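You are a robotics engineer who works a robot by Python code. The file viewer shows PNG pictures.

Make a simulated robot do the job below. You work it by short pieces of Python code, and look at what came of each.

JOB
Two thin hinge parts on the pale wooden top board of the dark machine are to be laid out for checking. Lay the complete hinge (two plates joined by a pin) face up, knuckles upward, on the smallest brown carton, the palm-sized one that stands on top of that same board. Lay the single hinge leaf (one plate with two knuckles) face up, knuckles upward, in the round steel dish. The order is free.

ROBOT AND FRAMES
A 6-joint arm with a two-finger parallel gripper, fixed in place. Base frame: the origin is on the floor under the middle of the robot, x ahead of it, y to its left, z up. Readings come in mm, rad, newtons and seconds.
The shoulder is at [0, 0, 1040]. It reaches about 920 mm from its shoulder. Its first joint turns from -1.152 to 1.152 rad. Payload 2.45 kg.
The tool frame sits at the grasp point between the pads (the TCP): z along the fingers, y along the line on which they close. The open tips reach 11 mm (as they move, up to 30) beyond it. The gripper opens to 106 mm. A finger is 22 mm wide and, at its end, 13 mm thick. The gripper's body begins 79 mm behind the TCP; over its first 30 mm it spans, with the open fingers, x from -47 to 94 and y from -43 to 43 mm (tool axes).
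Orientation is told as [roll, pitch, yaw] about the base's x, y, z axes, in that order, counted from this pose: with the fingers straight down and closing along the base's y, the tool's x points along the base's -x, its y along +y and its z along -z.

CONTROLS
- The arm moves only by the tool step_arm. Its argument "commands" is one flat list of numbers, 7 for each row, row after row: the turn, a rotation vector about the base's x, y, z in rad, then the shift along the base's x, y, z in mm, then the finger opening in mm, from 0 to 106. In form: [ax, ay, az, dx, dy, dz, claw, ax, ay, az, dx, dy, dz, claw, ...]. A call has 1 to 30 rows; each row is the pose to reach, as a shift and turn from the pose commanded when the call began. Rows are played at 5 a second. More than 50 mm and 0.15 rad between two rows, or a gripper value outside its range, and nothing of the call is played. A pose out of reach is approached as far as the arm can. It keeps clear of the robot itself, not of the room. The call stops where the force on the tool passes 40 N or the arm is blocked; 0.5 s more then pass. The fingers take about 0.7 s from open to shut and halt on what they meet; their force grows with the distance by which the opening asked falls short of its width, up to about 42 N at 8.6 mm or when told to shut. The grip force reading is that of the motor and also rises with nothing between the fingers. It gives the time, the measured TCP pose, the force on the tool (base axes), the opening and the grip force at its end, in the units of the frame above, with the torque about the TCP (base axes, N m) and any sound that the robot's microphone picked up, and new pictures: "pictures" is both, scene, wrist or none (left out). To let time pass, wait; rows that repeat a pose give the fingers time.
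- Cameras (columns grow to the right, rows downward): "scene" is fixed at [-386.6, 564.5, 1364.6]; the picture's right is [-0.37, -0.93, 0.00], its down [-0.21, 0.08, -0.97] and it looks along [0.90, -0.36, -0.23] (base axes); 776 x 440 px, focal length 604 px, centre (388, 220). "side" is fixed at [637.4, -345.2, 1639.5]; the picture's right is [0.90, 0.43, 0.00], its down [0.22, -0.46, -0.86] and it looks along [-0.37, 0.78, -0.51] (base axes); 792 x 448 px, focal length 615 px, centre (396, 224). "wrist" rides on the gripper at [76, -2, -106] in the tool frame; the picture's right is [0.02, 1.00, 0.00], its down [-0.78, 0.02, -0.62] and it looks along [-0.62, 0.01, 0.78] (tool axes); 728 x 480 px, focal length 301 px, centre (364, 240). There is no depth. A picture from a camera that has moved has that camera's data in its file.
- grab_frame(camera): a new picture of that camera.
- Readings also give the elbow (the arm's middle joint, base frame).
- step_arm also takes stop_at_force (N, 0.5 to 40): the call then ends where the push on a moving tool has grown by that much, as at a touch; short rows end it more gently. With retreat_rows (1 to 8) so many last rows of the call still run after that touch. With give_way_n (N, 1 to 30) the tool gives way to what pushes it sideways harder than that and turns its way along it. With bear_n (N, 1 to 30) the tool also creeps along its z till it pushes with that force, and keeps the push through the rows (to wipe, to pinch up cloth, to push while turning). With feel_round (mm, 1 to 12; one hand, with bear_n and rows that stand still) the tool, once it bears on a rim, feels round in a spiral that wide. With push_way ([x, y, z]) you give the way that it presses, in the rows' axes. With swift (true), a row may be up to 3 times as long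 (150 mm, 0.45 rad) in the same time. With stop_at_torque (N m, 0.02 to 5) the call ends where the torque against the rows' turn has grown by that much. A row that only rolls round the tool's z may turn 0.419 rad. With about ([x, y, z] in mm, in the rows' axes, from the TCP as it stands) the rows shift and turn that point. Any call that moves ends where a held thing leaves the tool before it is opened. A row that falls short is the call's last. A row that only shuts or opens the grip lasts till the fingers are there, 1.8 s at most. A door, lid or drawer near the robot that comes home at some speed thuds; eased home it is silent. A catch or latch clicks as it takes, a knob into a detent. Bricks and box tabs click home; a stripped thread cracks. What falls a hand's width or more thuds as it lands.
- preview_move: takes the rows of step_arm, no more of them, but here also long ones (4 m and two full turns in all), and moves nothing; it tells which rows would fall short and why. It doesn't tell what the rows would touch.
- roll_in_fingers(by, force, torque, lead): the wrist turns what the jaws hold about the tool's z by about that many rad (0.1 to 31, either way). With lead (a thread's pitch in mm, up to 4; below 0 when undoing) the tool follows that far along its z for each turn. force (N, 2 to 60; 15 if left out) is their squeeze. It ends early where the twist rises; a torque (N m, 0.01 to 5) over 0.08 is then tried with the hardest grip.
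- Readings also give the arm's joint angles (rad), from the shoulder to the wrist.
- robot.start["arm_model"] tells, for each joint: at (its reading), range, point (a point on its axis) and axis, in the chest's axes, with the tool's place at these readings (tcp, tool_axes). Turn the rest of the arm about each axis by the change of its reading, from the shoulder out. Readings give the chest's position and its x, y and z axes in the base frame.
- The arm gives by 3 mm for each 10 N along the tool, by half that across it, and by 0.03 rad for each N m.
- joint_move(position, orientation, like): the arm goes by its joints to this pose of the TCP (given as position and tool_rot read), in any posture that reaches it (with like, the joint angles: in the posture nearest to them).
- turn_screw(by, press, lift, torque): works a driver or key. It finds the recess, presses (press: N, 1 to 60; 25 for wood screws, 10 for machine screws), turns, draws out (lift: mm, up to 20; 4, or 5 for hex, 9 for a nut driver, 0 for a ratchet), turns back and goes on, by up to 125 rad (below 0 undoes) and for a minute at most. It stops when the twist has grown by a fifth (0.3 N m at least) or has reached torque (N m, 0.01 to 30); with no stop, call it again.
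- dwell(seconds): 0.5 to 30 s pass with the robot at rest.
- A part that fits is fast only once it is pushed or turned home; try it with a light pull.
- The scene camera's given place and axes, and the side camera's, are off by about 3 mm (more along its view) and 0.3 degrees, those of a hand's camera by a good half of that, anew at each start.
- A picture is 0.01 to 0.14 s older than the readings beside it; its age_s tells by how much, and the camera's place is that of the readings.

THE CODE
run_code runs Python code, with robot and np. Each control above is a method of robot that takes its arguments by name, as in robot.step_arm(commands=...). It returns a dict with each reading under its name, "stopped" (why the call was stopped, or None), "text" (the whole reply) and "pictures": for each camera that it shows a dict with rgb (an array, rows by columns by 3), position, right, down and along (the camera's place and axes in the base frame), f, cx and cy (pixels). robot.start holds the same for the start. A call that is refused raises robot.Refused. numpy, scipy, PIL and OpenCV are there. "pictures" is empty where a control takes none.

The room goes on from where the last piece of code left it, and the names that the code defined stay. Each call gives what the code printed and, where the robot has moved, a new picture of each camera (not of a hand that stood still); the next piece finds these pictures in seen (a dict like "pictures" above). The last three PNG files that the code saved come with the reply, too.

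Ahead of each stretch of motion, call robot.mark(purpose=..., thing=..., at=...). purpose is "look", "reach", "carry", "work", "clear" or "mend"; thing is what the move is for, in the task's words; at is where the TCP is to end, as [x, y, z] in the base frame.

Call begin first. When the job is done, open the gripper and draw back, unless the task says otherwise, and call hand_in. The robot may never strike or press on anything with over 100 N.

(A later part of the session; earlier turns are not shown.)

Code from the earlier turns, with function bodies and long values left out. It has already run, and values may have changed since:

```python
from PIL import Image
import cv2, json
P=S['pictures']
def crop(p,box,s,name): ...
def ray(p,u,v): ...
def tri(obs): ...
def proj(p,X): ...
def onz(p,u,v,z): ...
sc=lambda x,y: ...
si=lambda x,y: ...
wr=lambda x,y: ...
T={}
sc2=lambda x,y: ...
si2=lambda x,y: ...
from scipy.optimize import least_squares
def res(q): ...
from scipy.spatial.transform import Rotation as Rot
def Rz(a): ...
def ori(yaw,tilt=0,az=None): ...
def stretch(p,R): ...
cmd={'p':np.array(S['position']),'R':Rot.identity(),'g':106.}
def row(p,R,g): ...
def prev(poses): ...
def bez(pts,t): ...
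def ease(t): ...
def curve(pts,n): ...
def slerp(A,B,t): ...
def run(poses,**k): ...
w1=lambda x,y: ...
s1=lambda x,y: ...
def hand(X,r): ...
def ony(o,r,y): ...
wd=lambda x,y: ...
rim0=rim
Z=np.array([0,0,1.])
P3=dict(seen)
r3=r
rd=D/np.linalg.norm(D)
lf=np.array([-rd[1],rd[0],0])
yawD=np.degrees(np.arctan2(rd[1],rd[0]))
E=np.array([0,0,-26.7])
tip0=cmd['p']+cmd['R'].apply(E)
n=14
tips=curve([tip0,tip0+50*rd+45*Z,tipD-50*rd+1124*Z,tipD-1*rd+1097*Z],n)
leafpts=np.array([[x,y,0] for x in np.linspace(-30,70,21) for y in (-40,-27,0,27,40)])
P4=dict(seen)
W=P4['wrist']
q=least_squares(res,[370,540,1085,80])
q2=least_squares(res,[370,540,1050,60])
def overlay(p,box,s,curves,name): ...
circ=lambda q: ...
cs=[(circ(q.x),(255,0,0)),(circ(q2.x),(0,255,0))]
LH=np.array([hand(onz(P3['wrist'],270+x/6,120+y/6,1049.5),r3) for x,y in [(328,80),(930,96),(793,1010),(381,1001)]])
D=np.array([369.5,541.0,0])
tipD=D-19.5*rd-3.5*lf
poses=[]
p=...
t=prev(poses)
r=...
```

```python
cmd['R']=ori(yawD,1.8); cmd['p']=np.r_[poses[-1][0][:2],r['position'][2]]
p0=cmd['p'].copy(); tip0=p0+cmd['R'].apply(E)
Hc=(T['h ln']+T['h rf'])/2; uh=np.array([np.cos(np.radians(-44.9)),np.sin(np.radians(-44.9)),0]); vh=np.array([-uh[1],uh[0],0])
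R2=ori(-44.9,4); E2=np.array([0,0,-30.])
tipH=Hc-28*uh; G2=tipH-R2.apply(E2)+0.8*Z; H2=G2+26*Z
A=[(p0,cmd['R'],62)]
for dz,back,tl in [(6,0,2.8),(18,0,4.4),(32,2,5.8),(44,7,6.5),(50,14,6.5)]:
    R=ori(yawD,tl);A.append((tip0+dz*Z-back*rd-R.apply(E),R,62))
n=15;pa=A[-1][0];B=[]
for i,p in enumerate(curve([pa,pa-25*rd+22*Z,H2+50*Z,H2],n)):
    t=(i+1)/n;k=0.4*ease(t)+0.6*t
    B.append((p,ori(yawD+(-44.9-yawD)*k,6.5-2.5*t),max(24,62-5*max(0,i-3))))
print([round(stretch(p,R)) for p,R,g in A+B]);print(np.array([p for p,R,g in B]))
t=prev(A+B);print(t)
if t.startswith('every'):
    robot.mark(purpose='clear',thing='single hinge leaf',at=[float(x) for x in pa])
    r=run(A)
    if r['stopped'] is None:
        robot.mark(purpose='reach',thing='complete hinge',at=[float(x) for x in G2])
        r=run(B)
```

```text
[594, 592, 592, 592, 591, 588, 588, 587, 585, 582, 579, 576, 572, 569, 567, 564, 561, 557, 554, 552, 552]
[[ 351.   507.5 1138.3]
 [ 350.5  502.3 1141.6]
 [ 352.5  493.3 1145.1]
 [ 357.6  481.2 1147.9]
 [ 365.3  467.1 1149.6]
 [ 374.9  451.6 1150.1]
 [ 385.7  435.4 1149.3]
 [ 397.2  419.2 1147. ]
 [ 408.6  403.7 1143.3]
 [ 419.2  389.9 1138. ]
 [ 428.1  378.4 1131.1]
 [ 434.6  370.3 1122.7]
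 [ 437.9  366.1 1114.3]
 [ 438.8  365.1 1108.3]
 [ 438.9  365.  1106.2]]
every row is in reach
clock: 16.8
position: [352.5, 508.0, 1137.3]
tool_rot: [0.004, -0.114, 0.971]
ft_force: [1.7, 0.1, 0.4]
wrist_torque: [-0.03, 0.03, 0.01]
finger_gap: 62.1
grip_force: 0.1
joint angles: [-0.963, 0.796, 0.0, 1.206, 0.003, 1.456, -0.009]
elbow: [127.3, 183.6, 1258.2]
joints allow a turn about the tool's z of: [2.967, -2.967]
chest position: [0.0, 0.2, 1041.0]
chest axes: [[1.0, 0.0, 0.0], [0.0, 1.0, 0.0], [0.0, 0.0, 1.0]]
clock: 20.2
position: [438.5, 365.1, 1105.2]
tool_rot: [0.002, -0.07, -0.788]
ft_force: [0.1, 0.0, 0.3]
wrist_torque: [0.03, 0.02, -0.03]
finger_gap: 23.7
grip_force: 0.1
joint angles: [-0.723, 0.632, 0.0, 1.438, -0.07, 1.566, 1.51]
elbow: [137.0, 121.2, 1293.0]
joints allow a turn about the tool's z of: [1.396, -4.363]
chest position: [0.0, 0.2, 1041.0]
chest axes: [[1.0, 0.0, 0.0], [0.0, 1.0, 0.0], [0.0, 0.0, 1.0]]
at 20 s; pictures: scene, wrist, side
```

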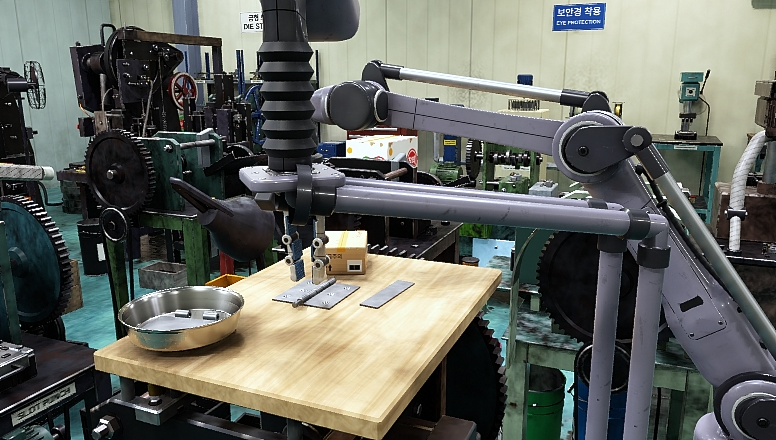

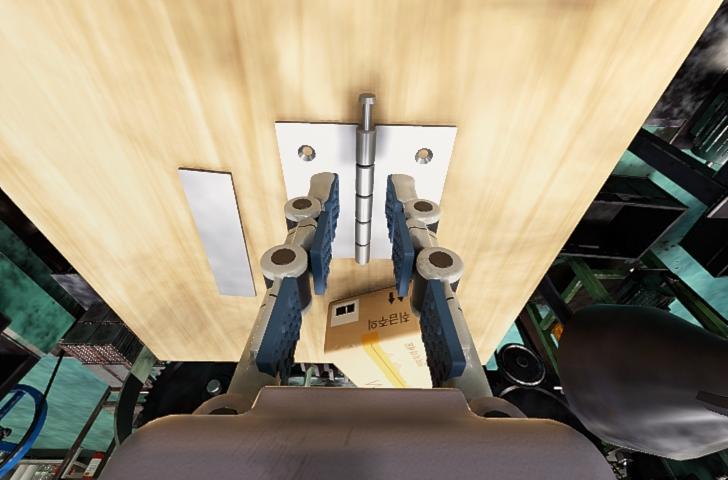

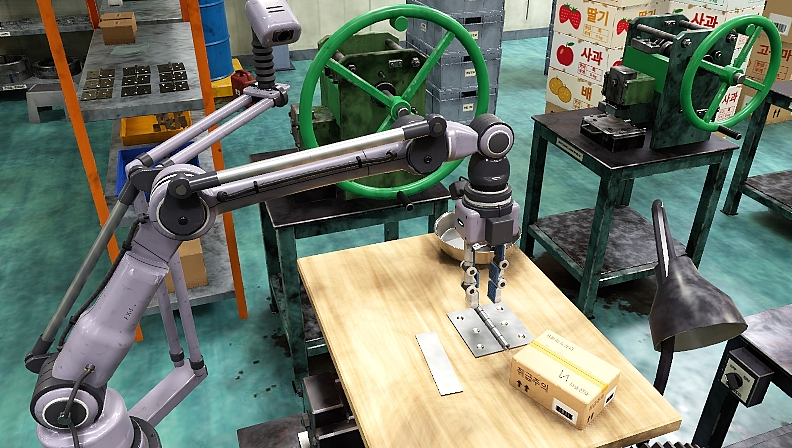

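```python
P5=dict(seen); r5=r; W=P5['wrist']
crop(W,(265,85,465,275),6,'a.png')
crop(P5['scene'],(110,255,370,360),5,'b.png')
for k,(a,b,z) in dict(rn=(275.5,122,1049.5),ln=(457,127,1049.5),k0=(366.2,127.5,1052.3),k1=(365.3,164,1052.3),kend=(362.3,261,1052.3)).items():
    X=onz(W,a,b,z);print(k,X,(X-Hc)@uh,(X-Hc)@vh,hand(X,r5))
def onhz(o,r,z):
    p,d=ray(*o);p=hand(p,r);d=Rot.from_euler('xyz',r['tool_rot']).inv().apply(d);return p+d*(z-p[2])/d[2]
for o in [(W,338.5,174),(W,388,175)]: print(onhz(o,r5,-29.6))
```

```text
rn [ 390.1  348.7 1049.5] -53.095287213352776 -45.94235747996958 [-26.3 -46.  -53.9]
ln [ 458.   415.4 1049.5] -52.07102402648099 49.21921273009273 [-25.7  49.2 -54.1]
k0 [ 424.2  381.5 1052.3] -52.12731497701071 1.3425761879928821 [-25.4   1.3 -51.3]
k1 [ 438.9  366.8 1052.3] -31.29602631225748 1.2855780224343207 [ -4.6   1.3 -52.7]
kend [ 494.7  310.2 1052.3] 48.121690192517995 0.6162478994017632 [ 74.6   1.  -58.3]
[ -9.5 -12.1 -29.6]
[ -9.5  12.4 -29.6]
at 20 s; pictures: a.png, b.png
```

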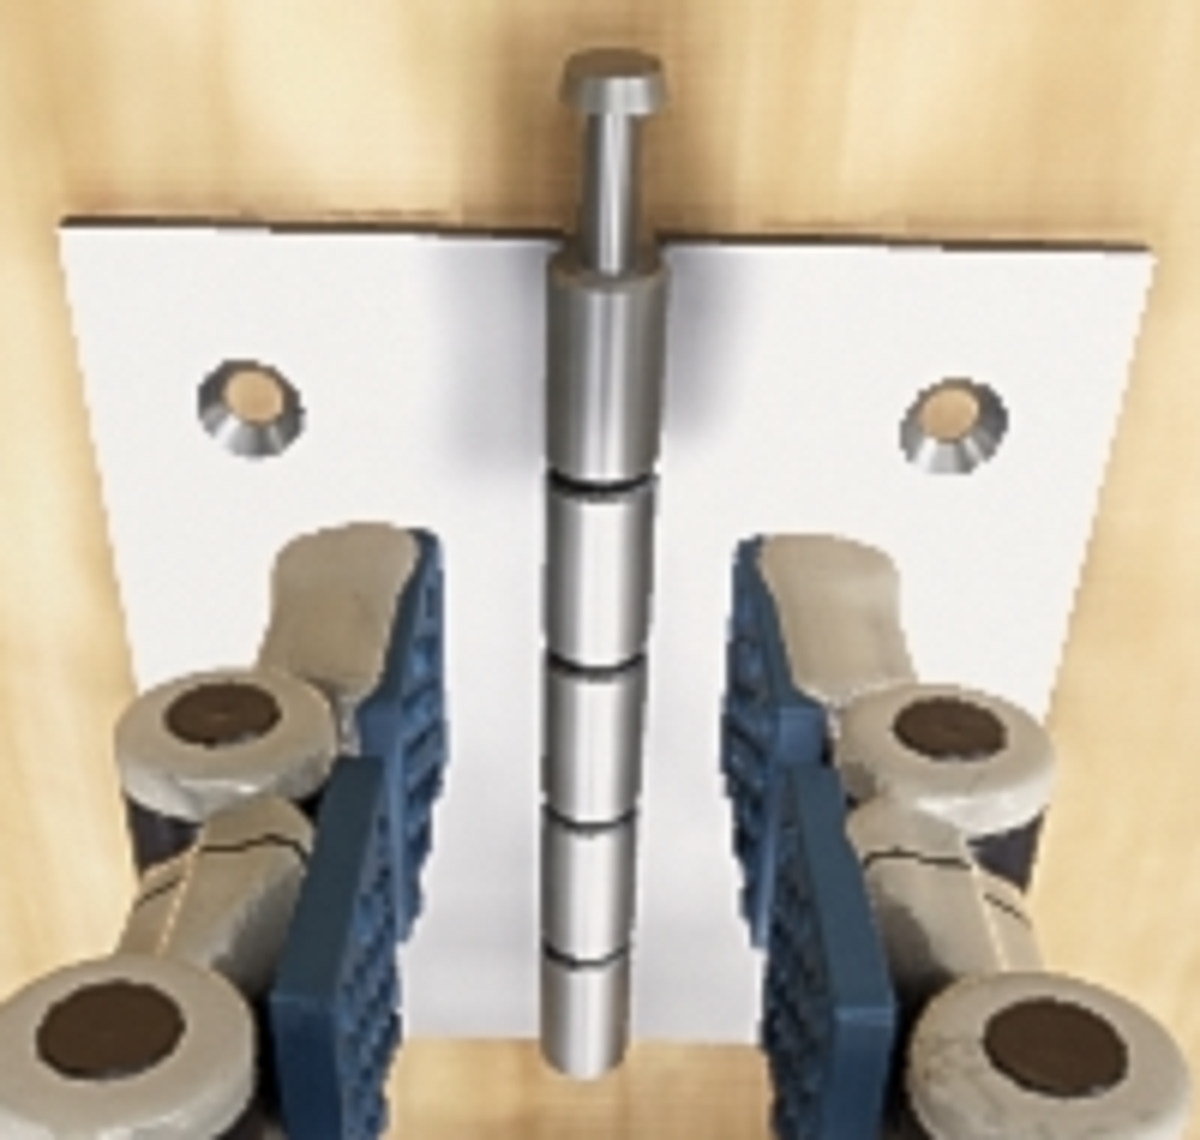

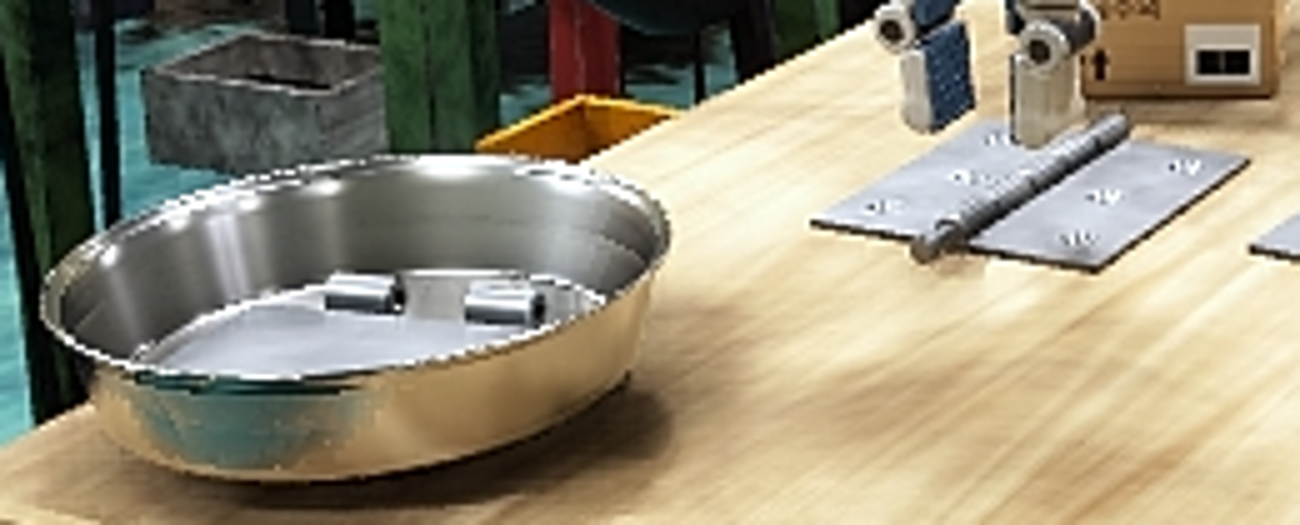

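```python
G3=H2+1.1*vh
zs=[1102,1097,1092,1088,1085,1083,1082,1081,1080,1079,1078,1077,1076]
poses=[(np.r_[(H2+(G3-H2)*min(1,(i+1)/3))[:2],z],R2,24) for i,z in enumerate(zs)]
robot.mark(purpose='reach',thing='complete hinge',at=[float(G3[0]),float(G3[1]),1080.])
r=run(poses,stop_at_force=3)
```

```text
clock: 23.2
position: [439.8, 366.3, 1078.5]
tool_rot: [0.001, -0.07, -0.785]
ft_force: [0.2, -0.2, 0.1]
wrist_torque: [0.02, 0.01, 0.02]
finger_gap: 23.7
grip_force: 0.0
joint angles: [-0.723, 0.625, 0.0, 1.532, -0.07, 1.566, 1.506]
elbow: [138.3, 121.9, 1292.9]
joints allow a turn about the tool's z of: [1.396, -4.363]
chest position: [0.0, 0.2, 1041.0]
chest axes: [[1.0, 0.0, 0.0], [0.0, 1.0, 0.0], [0.0, 0.0, 1.0]]
stopped in row 13: the force on the tool changed by as much as was asked; the commanded pose now lies on the row's line, as far along as the tool got
at 23 s; pictures: scene, wrist, side
```

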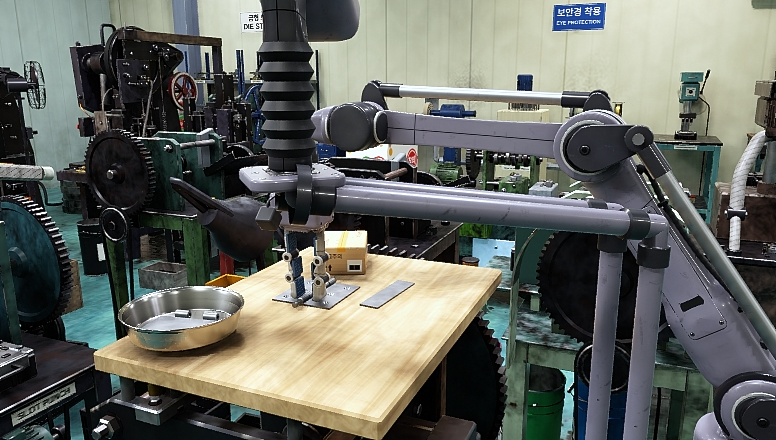

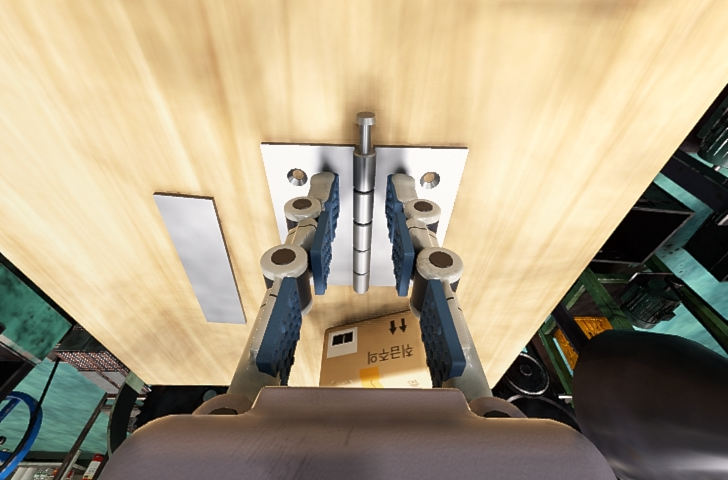

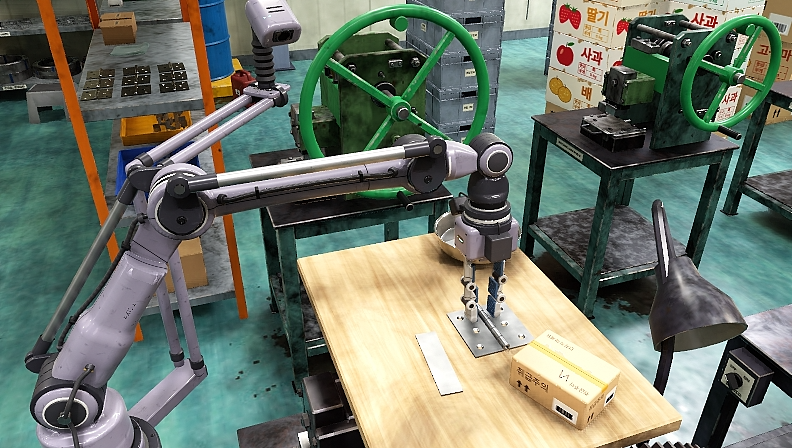

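```python
P6=dict(seen); r6=r
cmd['R']=R2; cmd['p']=np.r_[G3[:2],r['position'][2]]
p0=cmd['p'].copy()
r=run([(p0,R2,17),(p0,R2,12),(p0,R2,0)])
crop(robot.grab_frame(camera='wrist')['pictures']['wrist'],(250,100,480,310),5,'a.png')
```

```text
clock: 24.4
position: [439.3, 366.4, 1078.4]
tool_rot: [0.003, -0.07, -0.785]
ft_force: [1.0, -0.7, 0.5]
mean force: [0.35, 0.14, 0.26]
wrist_torque: [0.03, -0.03, 0.01]
finger_gap: 10.2
grip_force: 41.9
joint angles: [-0.723, 0.623, 0.0, 1.534, -0.07, 1.564, 1.506]
elbow: [138.7, 117.7, 1294.4]
joints allow a turn about the tool's z of: [1.396, -4.363]
chest position: [0.0, 0.2, 1041.0]
chest axes: [[1.0, 0.0, 0.0], [0.0, 1.0, 0.0], [0.0, 0.0, 1.0]]
at 24 s; pictures: scene, wrist, side, a.png
```

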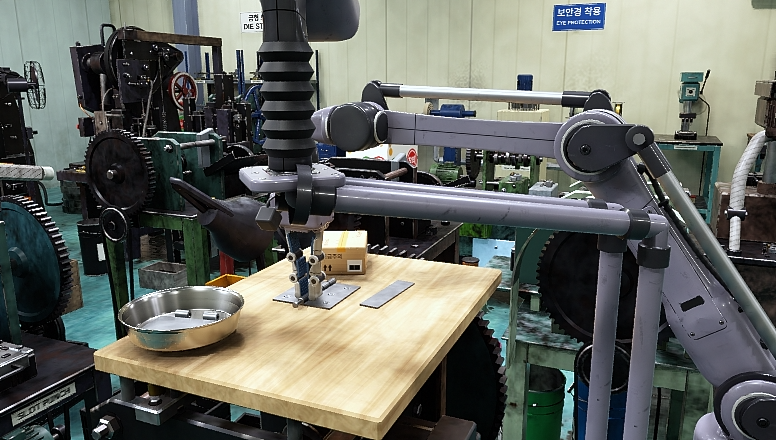

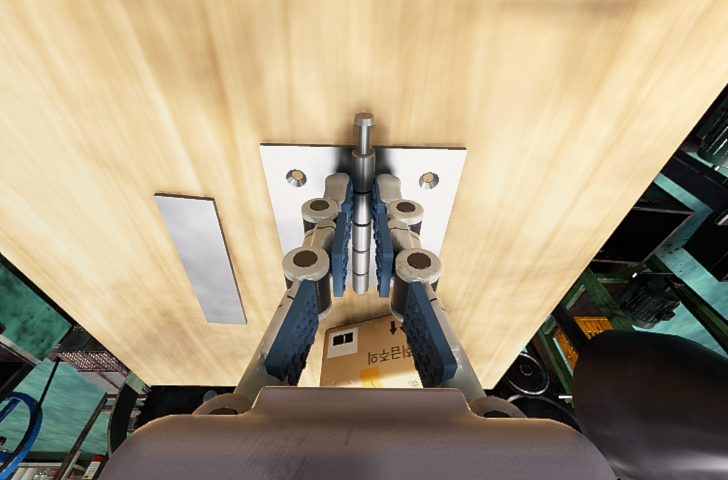

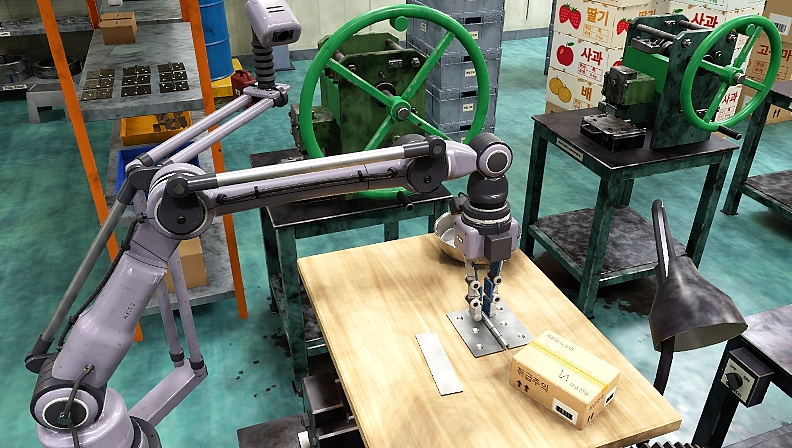

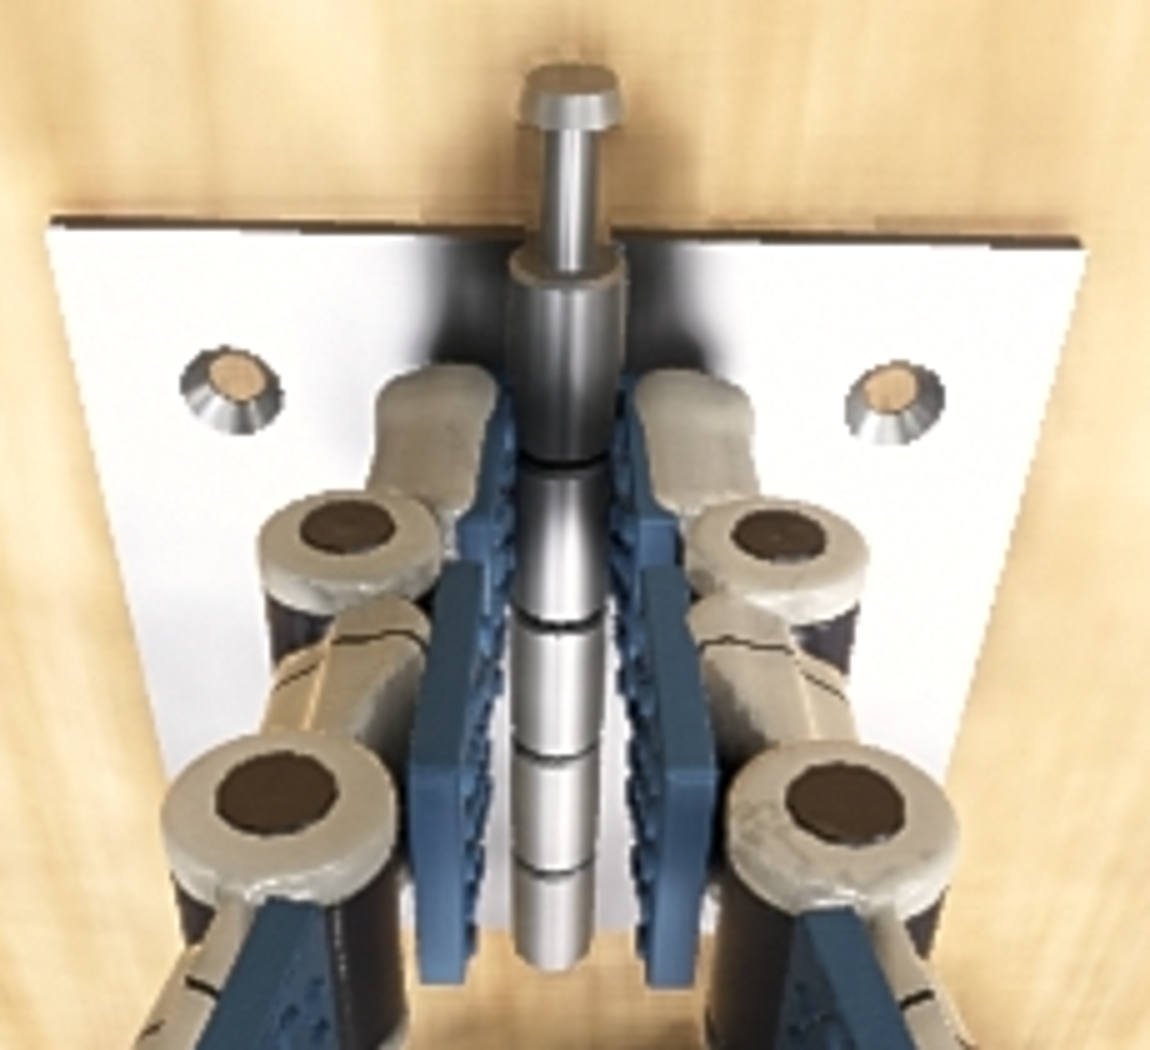

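```python
P7=dict(seen); r7=r
Cc=np.mean([T[k] for k in ('c near left','c near right','c far right','c far left')],0); yc=-21.1
uc=np.array([np.cos(np.radians(yc)),np.sin(np.radians(yc)),0]); vc=np.array([-uc[1],uc[0],0]); print(Cc)
robot.mark(purpose='carry',thing='complete hinge',at=[float(x) for x in Cc-30*uc+32*Z])
p0=cmd['p'].copy()
r=run([(p,R2,0) for p in curve([p0,p0+20*Z],4)])
crop(robot.grab_frame(camera='wrist')['pictures']['wrist'],(250,100,480,310),5,'a.png')
crop(robot.grab_frame(camera='scene')['pictures']['scene'],(255,220,385,320),8,'b.png')
```

```text
[ 581.9  262.6 1096.2]
clock: 25.7
position: [438.8, 365.8, 1098.3]
tool_rot: [0.0, -0.068, -0.783]
ft_force: [0.0, 0.5, -3.8]
wrist_torque: [0.03, 0.04, -0.04]
finger_gap: 10.2
grip_force: 42.0
joint angles: [-0.721, 0.635, 0.0, 1.456, -0.068, 1.566, 1.504]
elbow: [139.6, 119.7, 1291.1]
joints allow a turn about the tool's z of: [1.396, -4.363]
chest position: [0.0, 0.2, 1041.0]
chest axes: [[1.0, 0.0, 0.0], [0.0, 1.0, 0.0], [0.0, 0.0, 1.0]]
at 26 s; pictures: scene, wrist, side, a.png, b.png
```

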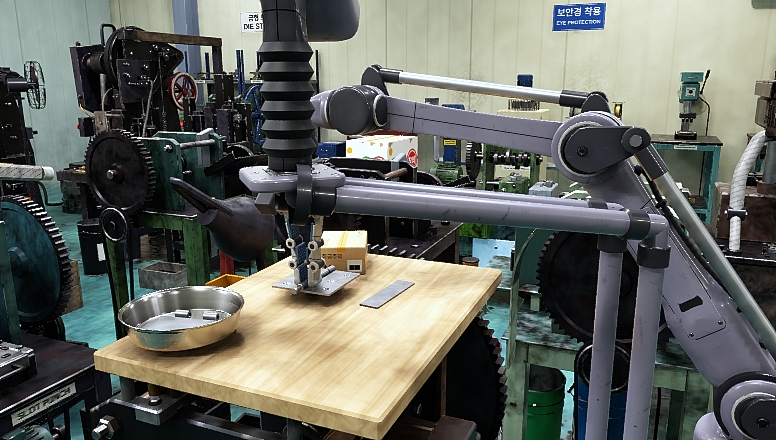

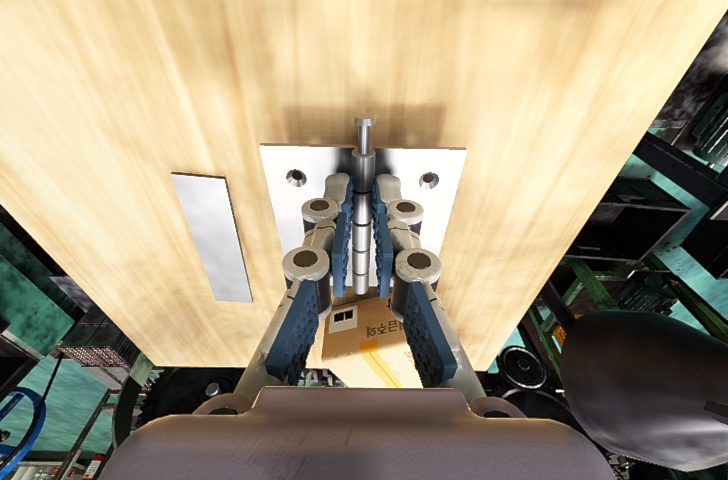

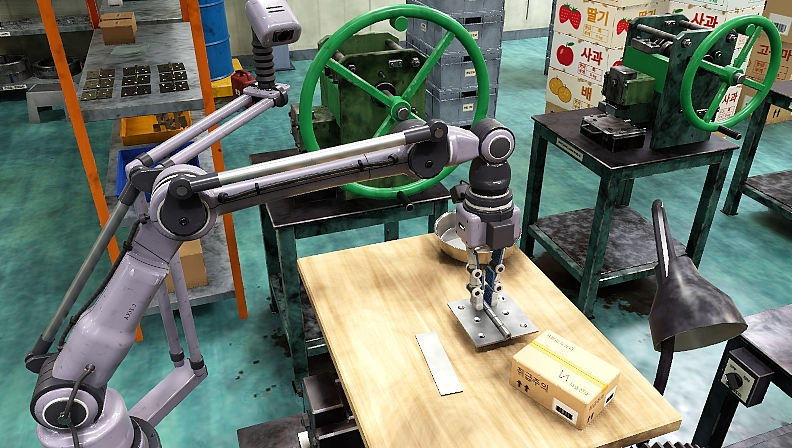

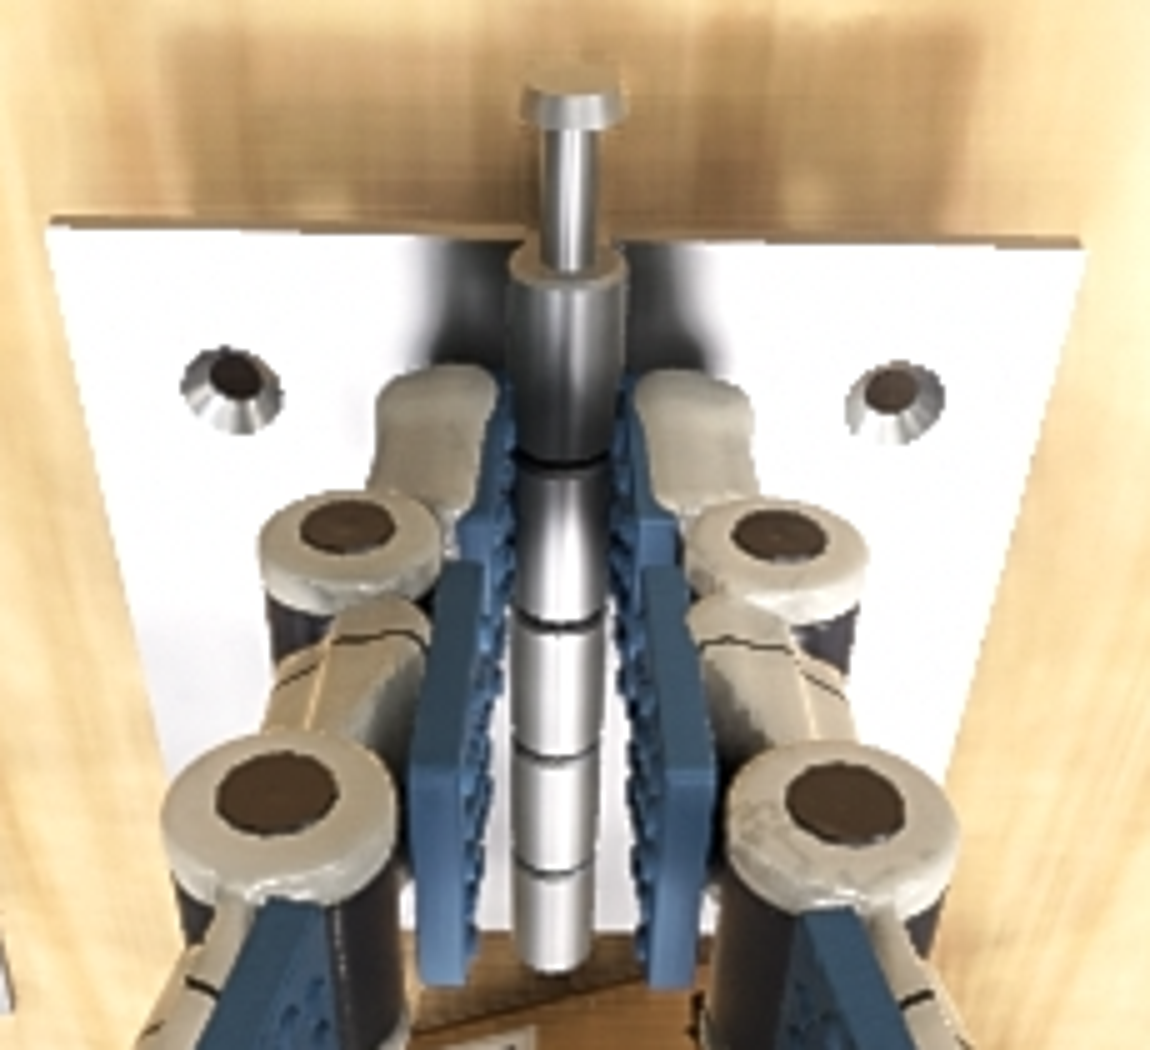

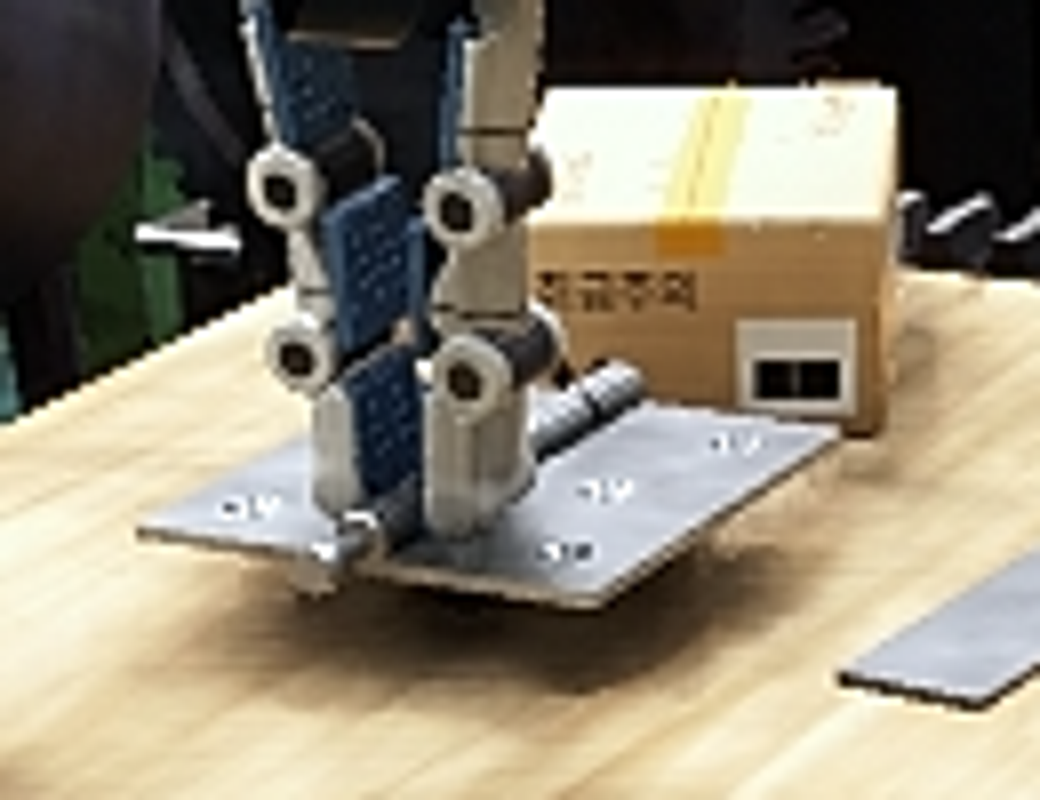

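```python
azC=np.degrees(np.arctan2(Cc[1],Cc[0]))+2
def RC(yaw,extra): return ori(0,extra,azC)*ori(yaw,4.2)
tip0=cmd['p']+cmd['R'].apply(E2); tipC=Cc-28*uc-0.5*vc; tipC[2]=1098.2
hp=np.array([[x,y,-2.5] for x in np.linspace(-24,78,18) for y in np.linspace(-48,48,9)])
n=12;poses=[]
for i,tp in enumerate(curve([tip0,tip0+62*Z+5*uh,tipC-55*uh+26*Z,tipC+12*Z-1*uc],n)):
    t=(i+1)/n;R=RC(-44.9+(yc+44.9)*ease(t),2.5*ease(t*1.2));p=tp-R.apply(E2);poses.append((p,R,0))
    L=tp+(R*ori(0,-4)).apply(hp);m=(abs((L-Cc)@uc)<62)&(abs((L-Cc)@vc)<48)
    print(p,round(stretch(p,R)),round(L[m,2].min()-1096.2,1) if m.any() else None)
Rf=RC(yc,0);pf=tipC-Rf.apply(E2);print(pf,stretch(pf,Rf))
t=prev(poses+[(pf,Rf,0)]);print(t)
```

```text
[ 439.7  365.6 1101.4] 550 None
[ 441.   364.5 1109.9] 554 None
[ 445.3  361.  1122.3] 560 None
[ 455.   353.5 1135.1] 568 None
[ 469.8  342.2 1144.1] 575 16.1
[ 487.   328.8 1148.5] 580 19.8
[ 504.3  314.9 1149.3] 584 20.2
[ 520.2  301.6 1147.9] 586 18.2
[ 533.5  289.9 1145.4] 588 15.1
[ 543.4  280.7 1142.7] 590 12.0
[ 549.4  274.8 1140.8] 591 9.9
[ 551.4  272.8 1140. ] 591 9.6
[ 553.5  273.  1128.1] 594.8153778721735
every row is in reach
at 26 s; pictures: scene, wrist, side
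```

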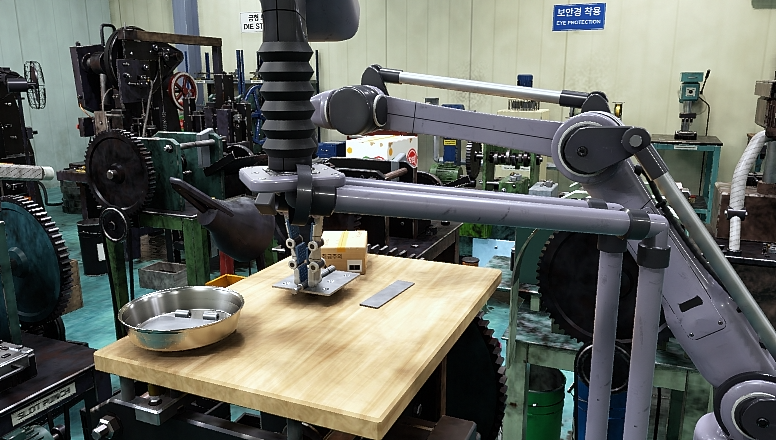

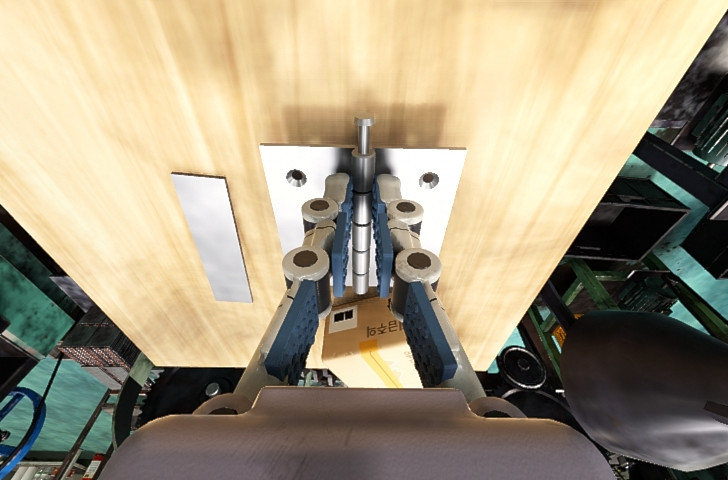

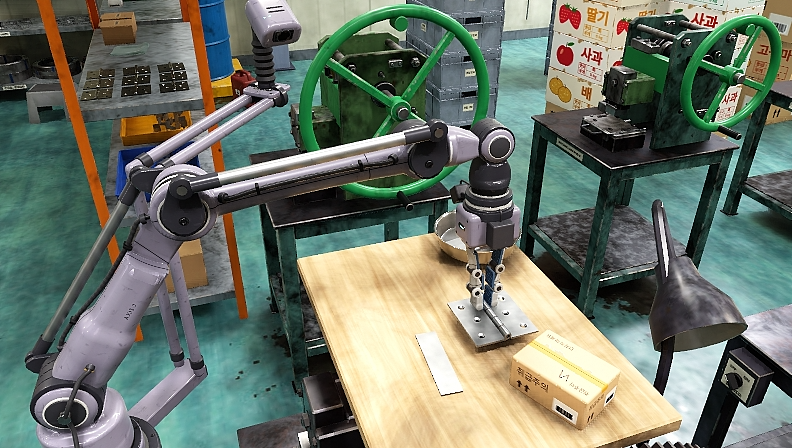

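```python
robot.mark(purpose='carry',thing='complete hinge',at=[float(x) for x in pf])
r=run(poses)
P8={k:robot.grab_frame(camera=k)['pictures'][k] for k in ('scene','side','wrist')}; r8=r
crop(P8['wrist'],(240,90,490,320),4,'a.png')
crop(P8['scene'],(290,185,400,285),9,'b.png')
crop(P8['side'],(480,290,650,440),6,'c.png')
```

```text
clock: 28.4
position: [551.5, 273.6, 1141.5]
tool_rot: [0.031, -0.106, -0.372]
ft_force: [-0.1, 0.4, -3.2]
wrist_torque: [0.04, 0.04, 0.0]
finger_gap: 10.2
grip_force: 41.7
joint angles: [-0.482, 0.824, 0.0, 1.166, -0.059, 1.477, 0.855]
elbow: [201.4, 107.2, 1251.6]
joints allow a turn about the tool's z of: [2.094, -3.84]
chest position: [0.0, 0.2, 1041.0]
chest axes: [[1.0, 0.0, 0.0], [0.0, 1.0, 0.0], [0.0, 0.0, 1.0]]
at 28 s; pictures: scene, wrist, side, a.png, b.png, c.png
```

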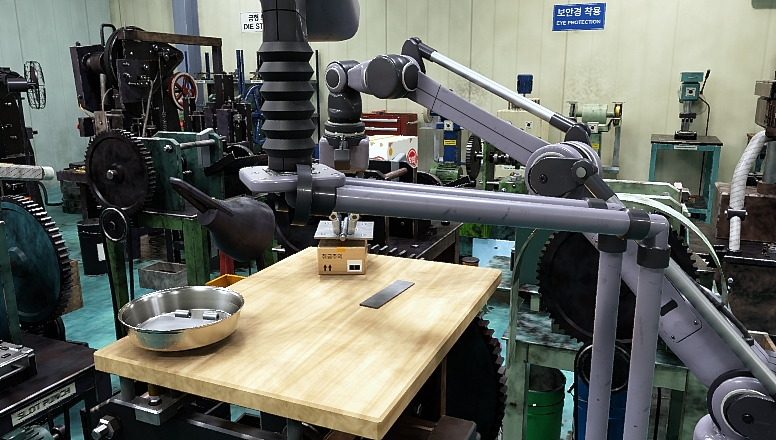

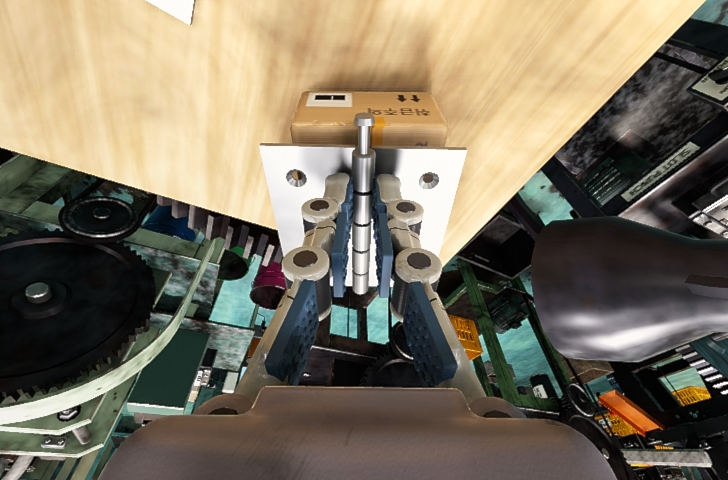

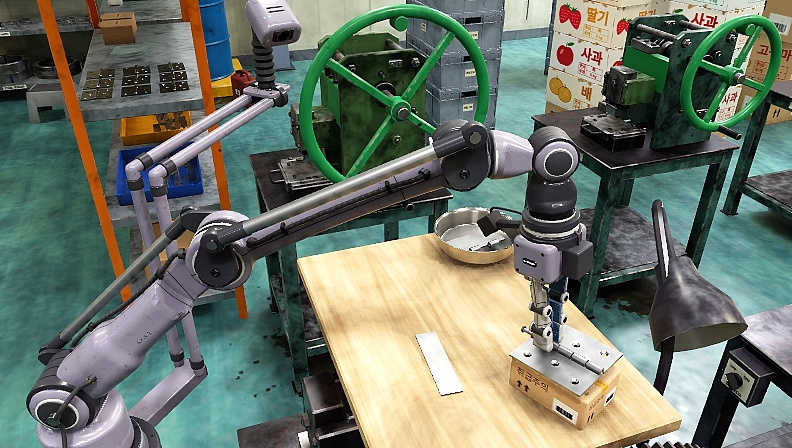

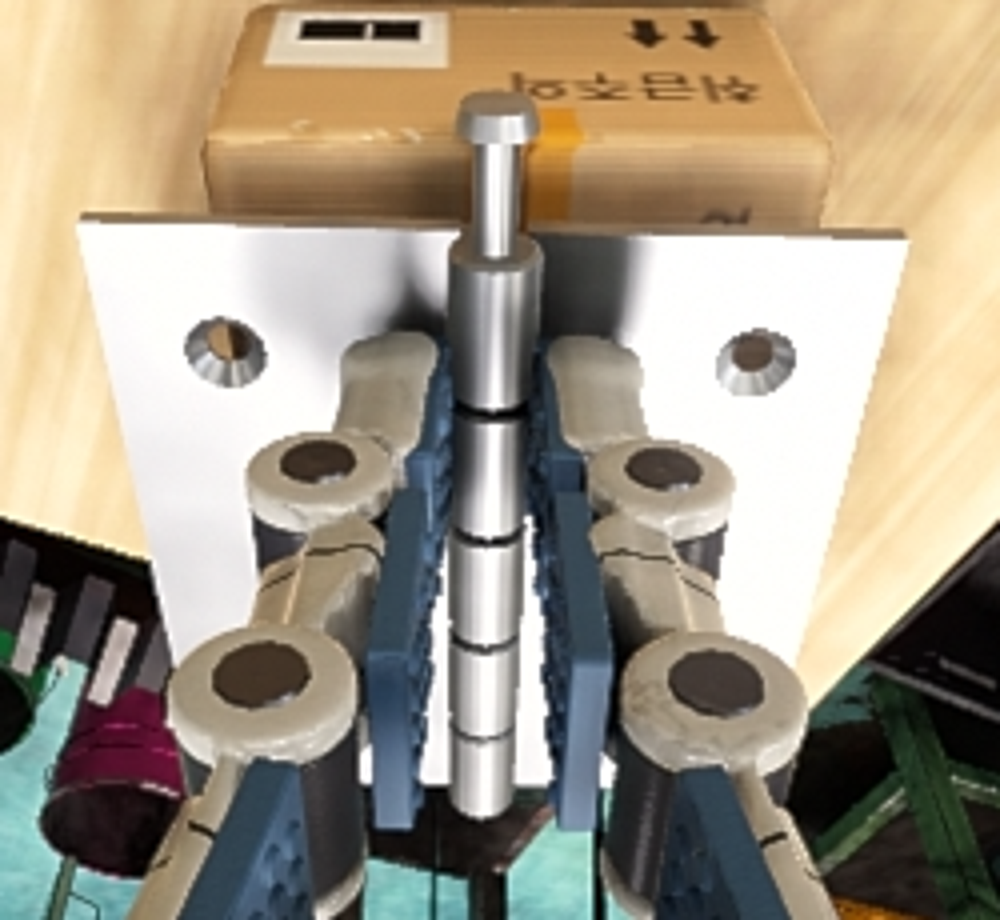

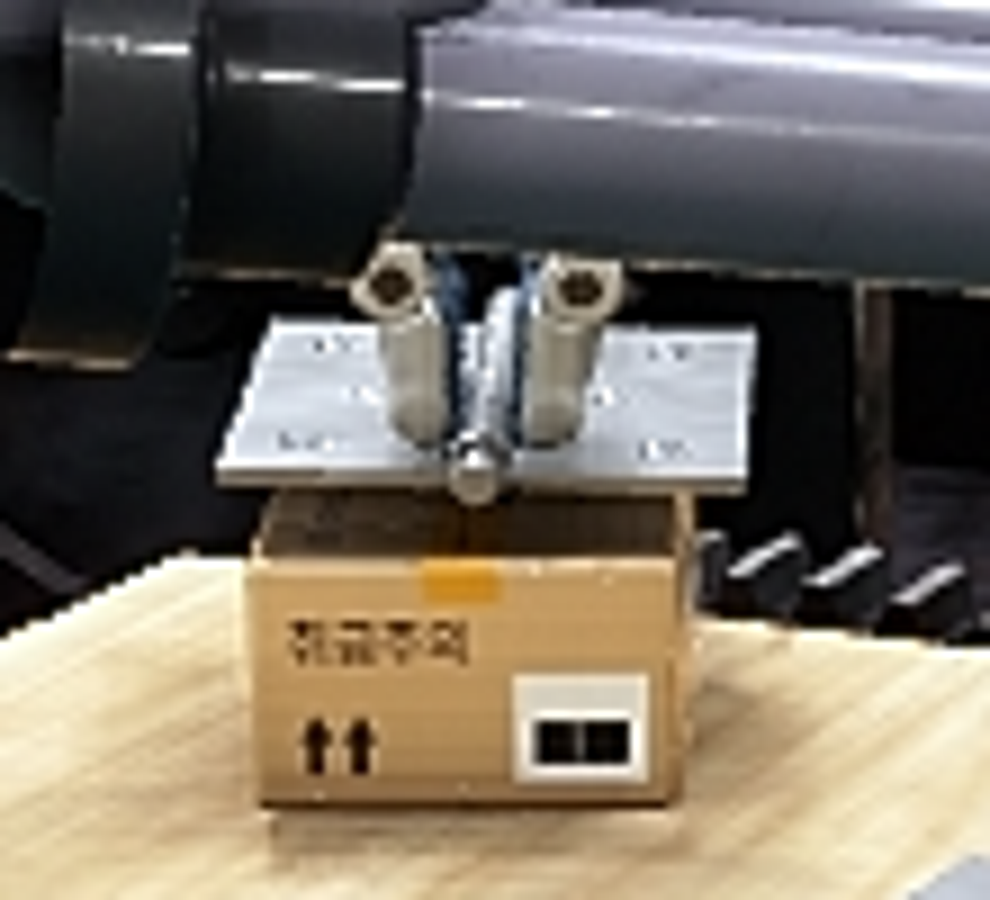

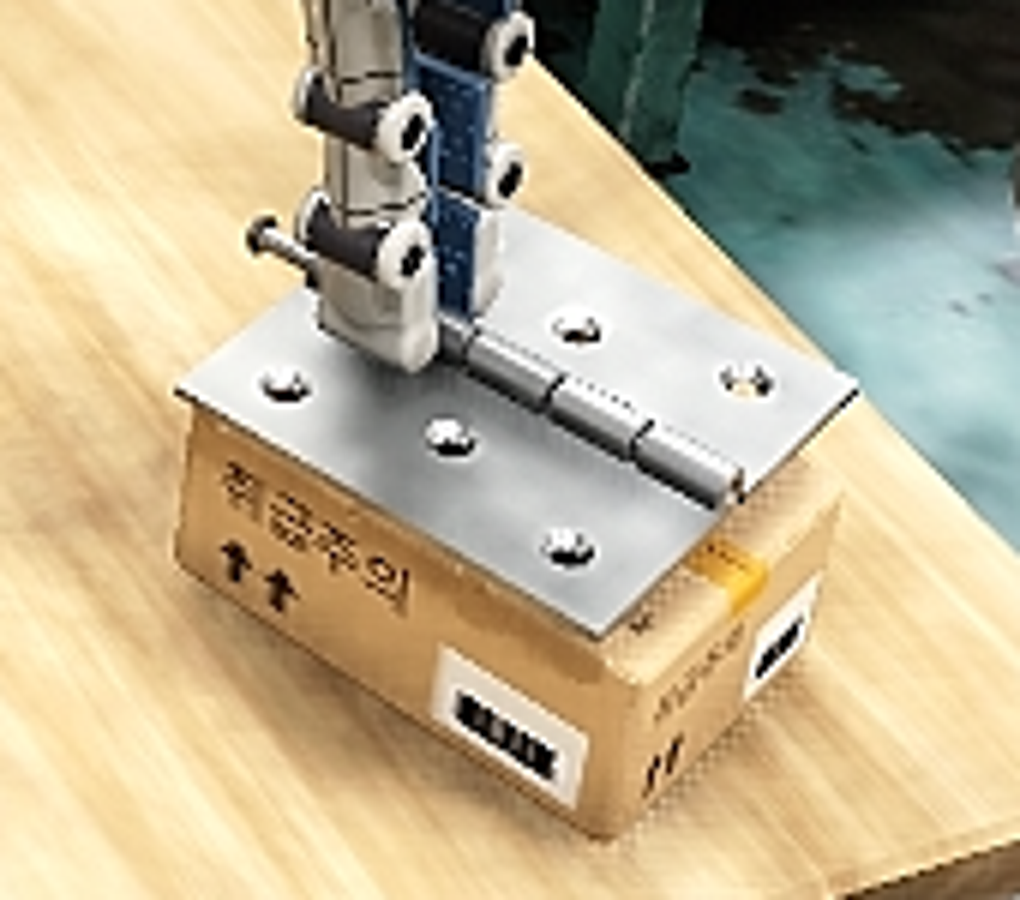

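```python
for x,y in [(203,140),(833,145)]:
    X=onz(P8['wrist'],240+x/4,90+y/4,1095.5);print((X-Cc)@uc,(X-Cc)@vc)
tipS=cmd['p']+cmd['R'].apply(E2); tipC2=tipC+2.3*vc-0.5*uc
poses=[]
for dz,ex,k in [(9.5,1.9,.4),(6.5,1.2,.8),(4,0.6,1),(2.5,0.3,1),(1.2,0.1,1),(0,0.1,1),(-1,0.1,1),(-2,0.1,1),(-3,0.1,1),(-4,0.1,1),(-5,0.1,1),(-6,0.1,1)]:
    R=RC(yc,ex);tp=tipS+(tipC2-tipS)*k;tp[2]=tipC[2]+dz;poses.append((tp-R.apply(E2),R,0))
print([round(stretch(p,R),1) for p,R,g in poses])
t=prev(poses);print(t)
if t.startswith('every'):
    robot.mark(purpose='carry',thing='complete hinge',at=[float(x) for x in poses[5][0]])
    r=run(poses,stop_at_force=4)
```

```text
-56.90835442917273 -35.10456104009747
-56.97590629065687 41.1516127167923
[np.float64(592.6), np.float64(594.4), np.float64(595.8), np.float64(596.1), np.float64(596.2), np.float64(595.6), np.float64(595.1), np.float64(594.6), np.float64(594.0), np.float64(593.5), np.float64(593.0), np.float64(592.5)]
every row is in reach
clock: 30.4
position: [554.3, 276.5, 1128.0]
tool_rot: [0.0, -0.079, -0.369]
ft_force: [-0.4, -0.4, -2.8]
wrist_torque: [-0.01, 0.1, 0.0]
finger_gap: 10.2
grip_force: 42.3
joint angles: [-0.483, 0.915, 0.0, 1.126, -0.059, 1.518, 0.853]
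elbow: [218.5, 114.2, 1229.9]
joints allow a turn about the tool's z of: [2.094, -3.84]
chest position: [0.0, 0.2, 1041.0]
chest axes: [[1.0, 0.0, 0.0], [0.0, 1.0, 0.0], [0.0, 0.0, 1.0]]
stopped in row 8: the force on the tool changed by as much as was asked; the commanded pose now lies on the row's line, as far along as the tool got
at 30 s; pictures: scene, wrist, side
```

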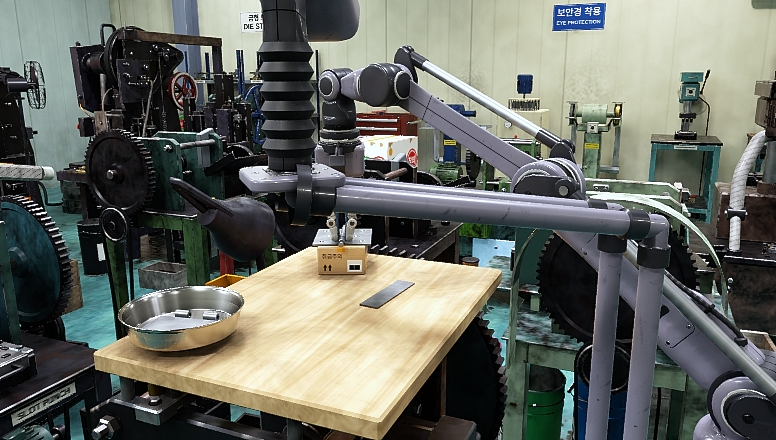

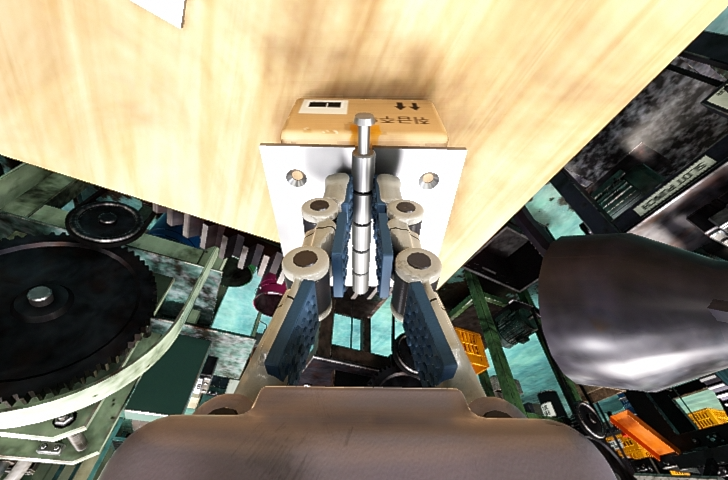

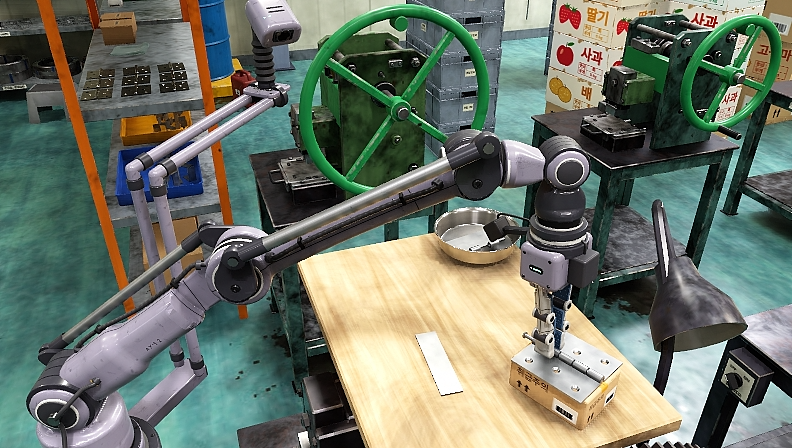

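```python
cmd['R']=poses[-1][1]; cmd['p']=np.r_[poses[-1][0][:2],r['position'][2]]
p0=cmd['p'].copy(); rc=np.r_[p0[:2],0]/np.linalg.norm(p0[:2]); n=8
pe=p0-85*rc+90*Z
A=[(p0,cmd['R'],28)]
for i,p in enumerate(curve([p0,p0+40*Z-3*rc,pe],n)):
    A.append((p,RC(yc,[1.2,3.3,4.5,4.5,4.5,4.5,4.5,4.5][i]),[28,34,50,70,90,106,106,106][i]))
print([round(stretch(p,R)) for p,R,g in A]);print(np.array([p-p0 for p,R,g in A]))
t=prev(A);print(t)
if t.startswith('every'):
    robot.mark(purpose='clear',thing='complete hinge',at=[float(x) for x in pe])
    r=run(A)
    P9={k:robot.grab_frame(camera=k)['pictures'][k] for k in ('scene','side','wrist')}
    crop(P9['scene'],(105,215,425,365),4,'a.png')
    crop(P9['side'],(400,195,680,440),4,'b.png')
```

```text
[596, 594, 590, 586, 584, 579, 574, 571, 570]
[[  0.    0.    0. ]
 [ -0.6  -0.3   4.8]
 [ -4.5  -2.2  17.9]
 [-14.6  -7.3  35.2]
 [-29.8 -14.8  52.7]
 [-46.8 -23.3  68.1]
 [-62.  -30.8  80. ]
 [-72.4 -36.   87.5]
 [-76.1 -37.8  90. ]]
every row is in reach
clock: 32.8
position: [475.4, 237.7, 1220.0]
tool_rot: [0.06, -0.129, -0.375]
ft_force: [-0.2, -0.6, -0.5]
wrist_torque: [-0.01, 0.0, 0.04]
finger_gap: 105.8
grip_force: 0.0
joint angles: [-0.487, 0.48, 0.0, 1.115, -0.059, 1.442, 0.862]
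elbow: [128.2, 67.9, 1318.8]
joints allow a turn about the tool's z of: [2.094, -3.84]
chest position: [0.0, 0.2, 1041.0]
chest axes: [[1.0, 0.0, 0.0], [0.0, 1.0, 0.0], [0.0, 0.0, 1.0]]
at 33 s; pictures: scene, wrist, side, a.png, b.png
```

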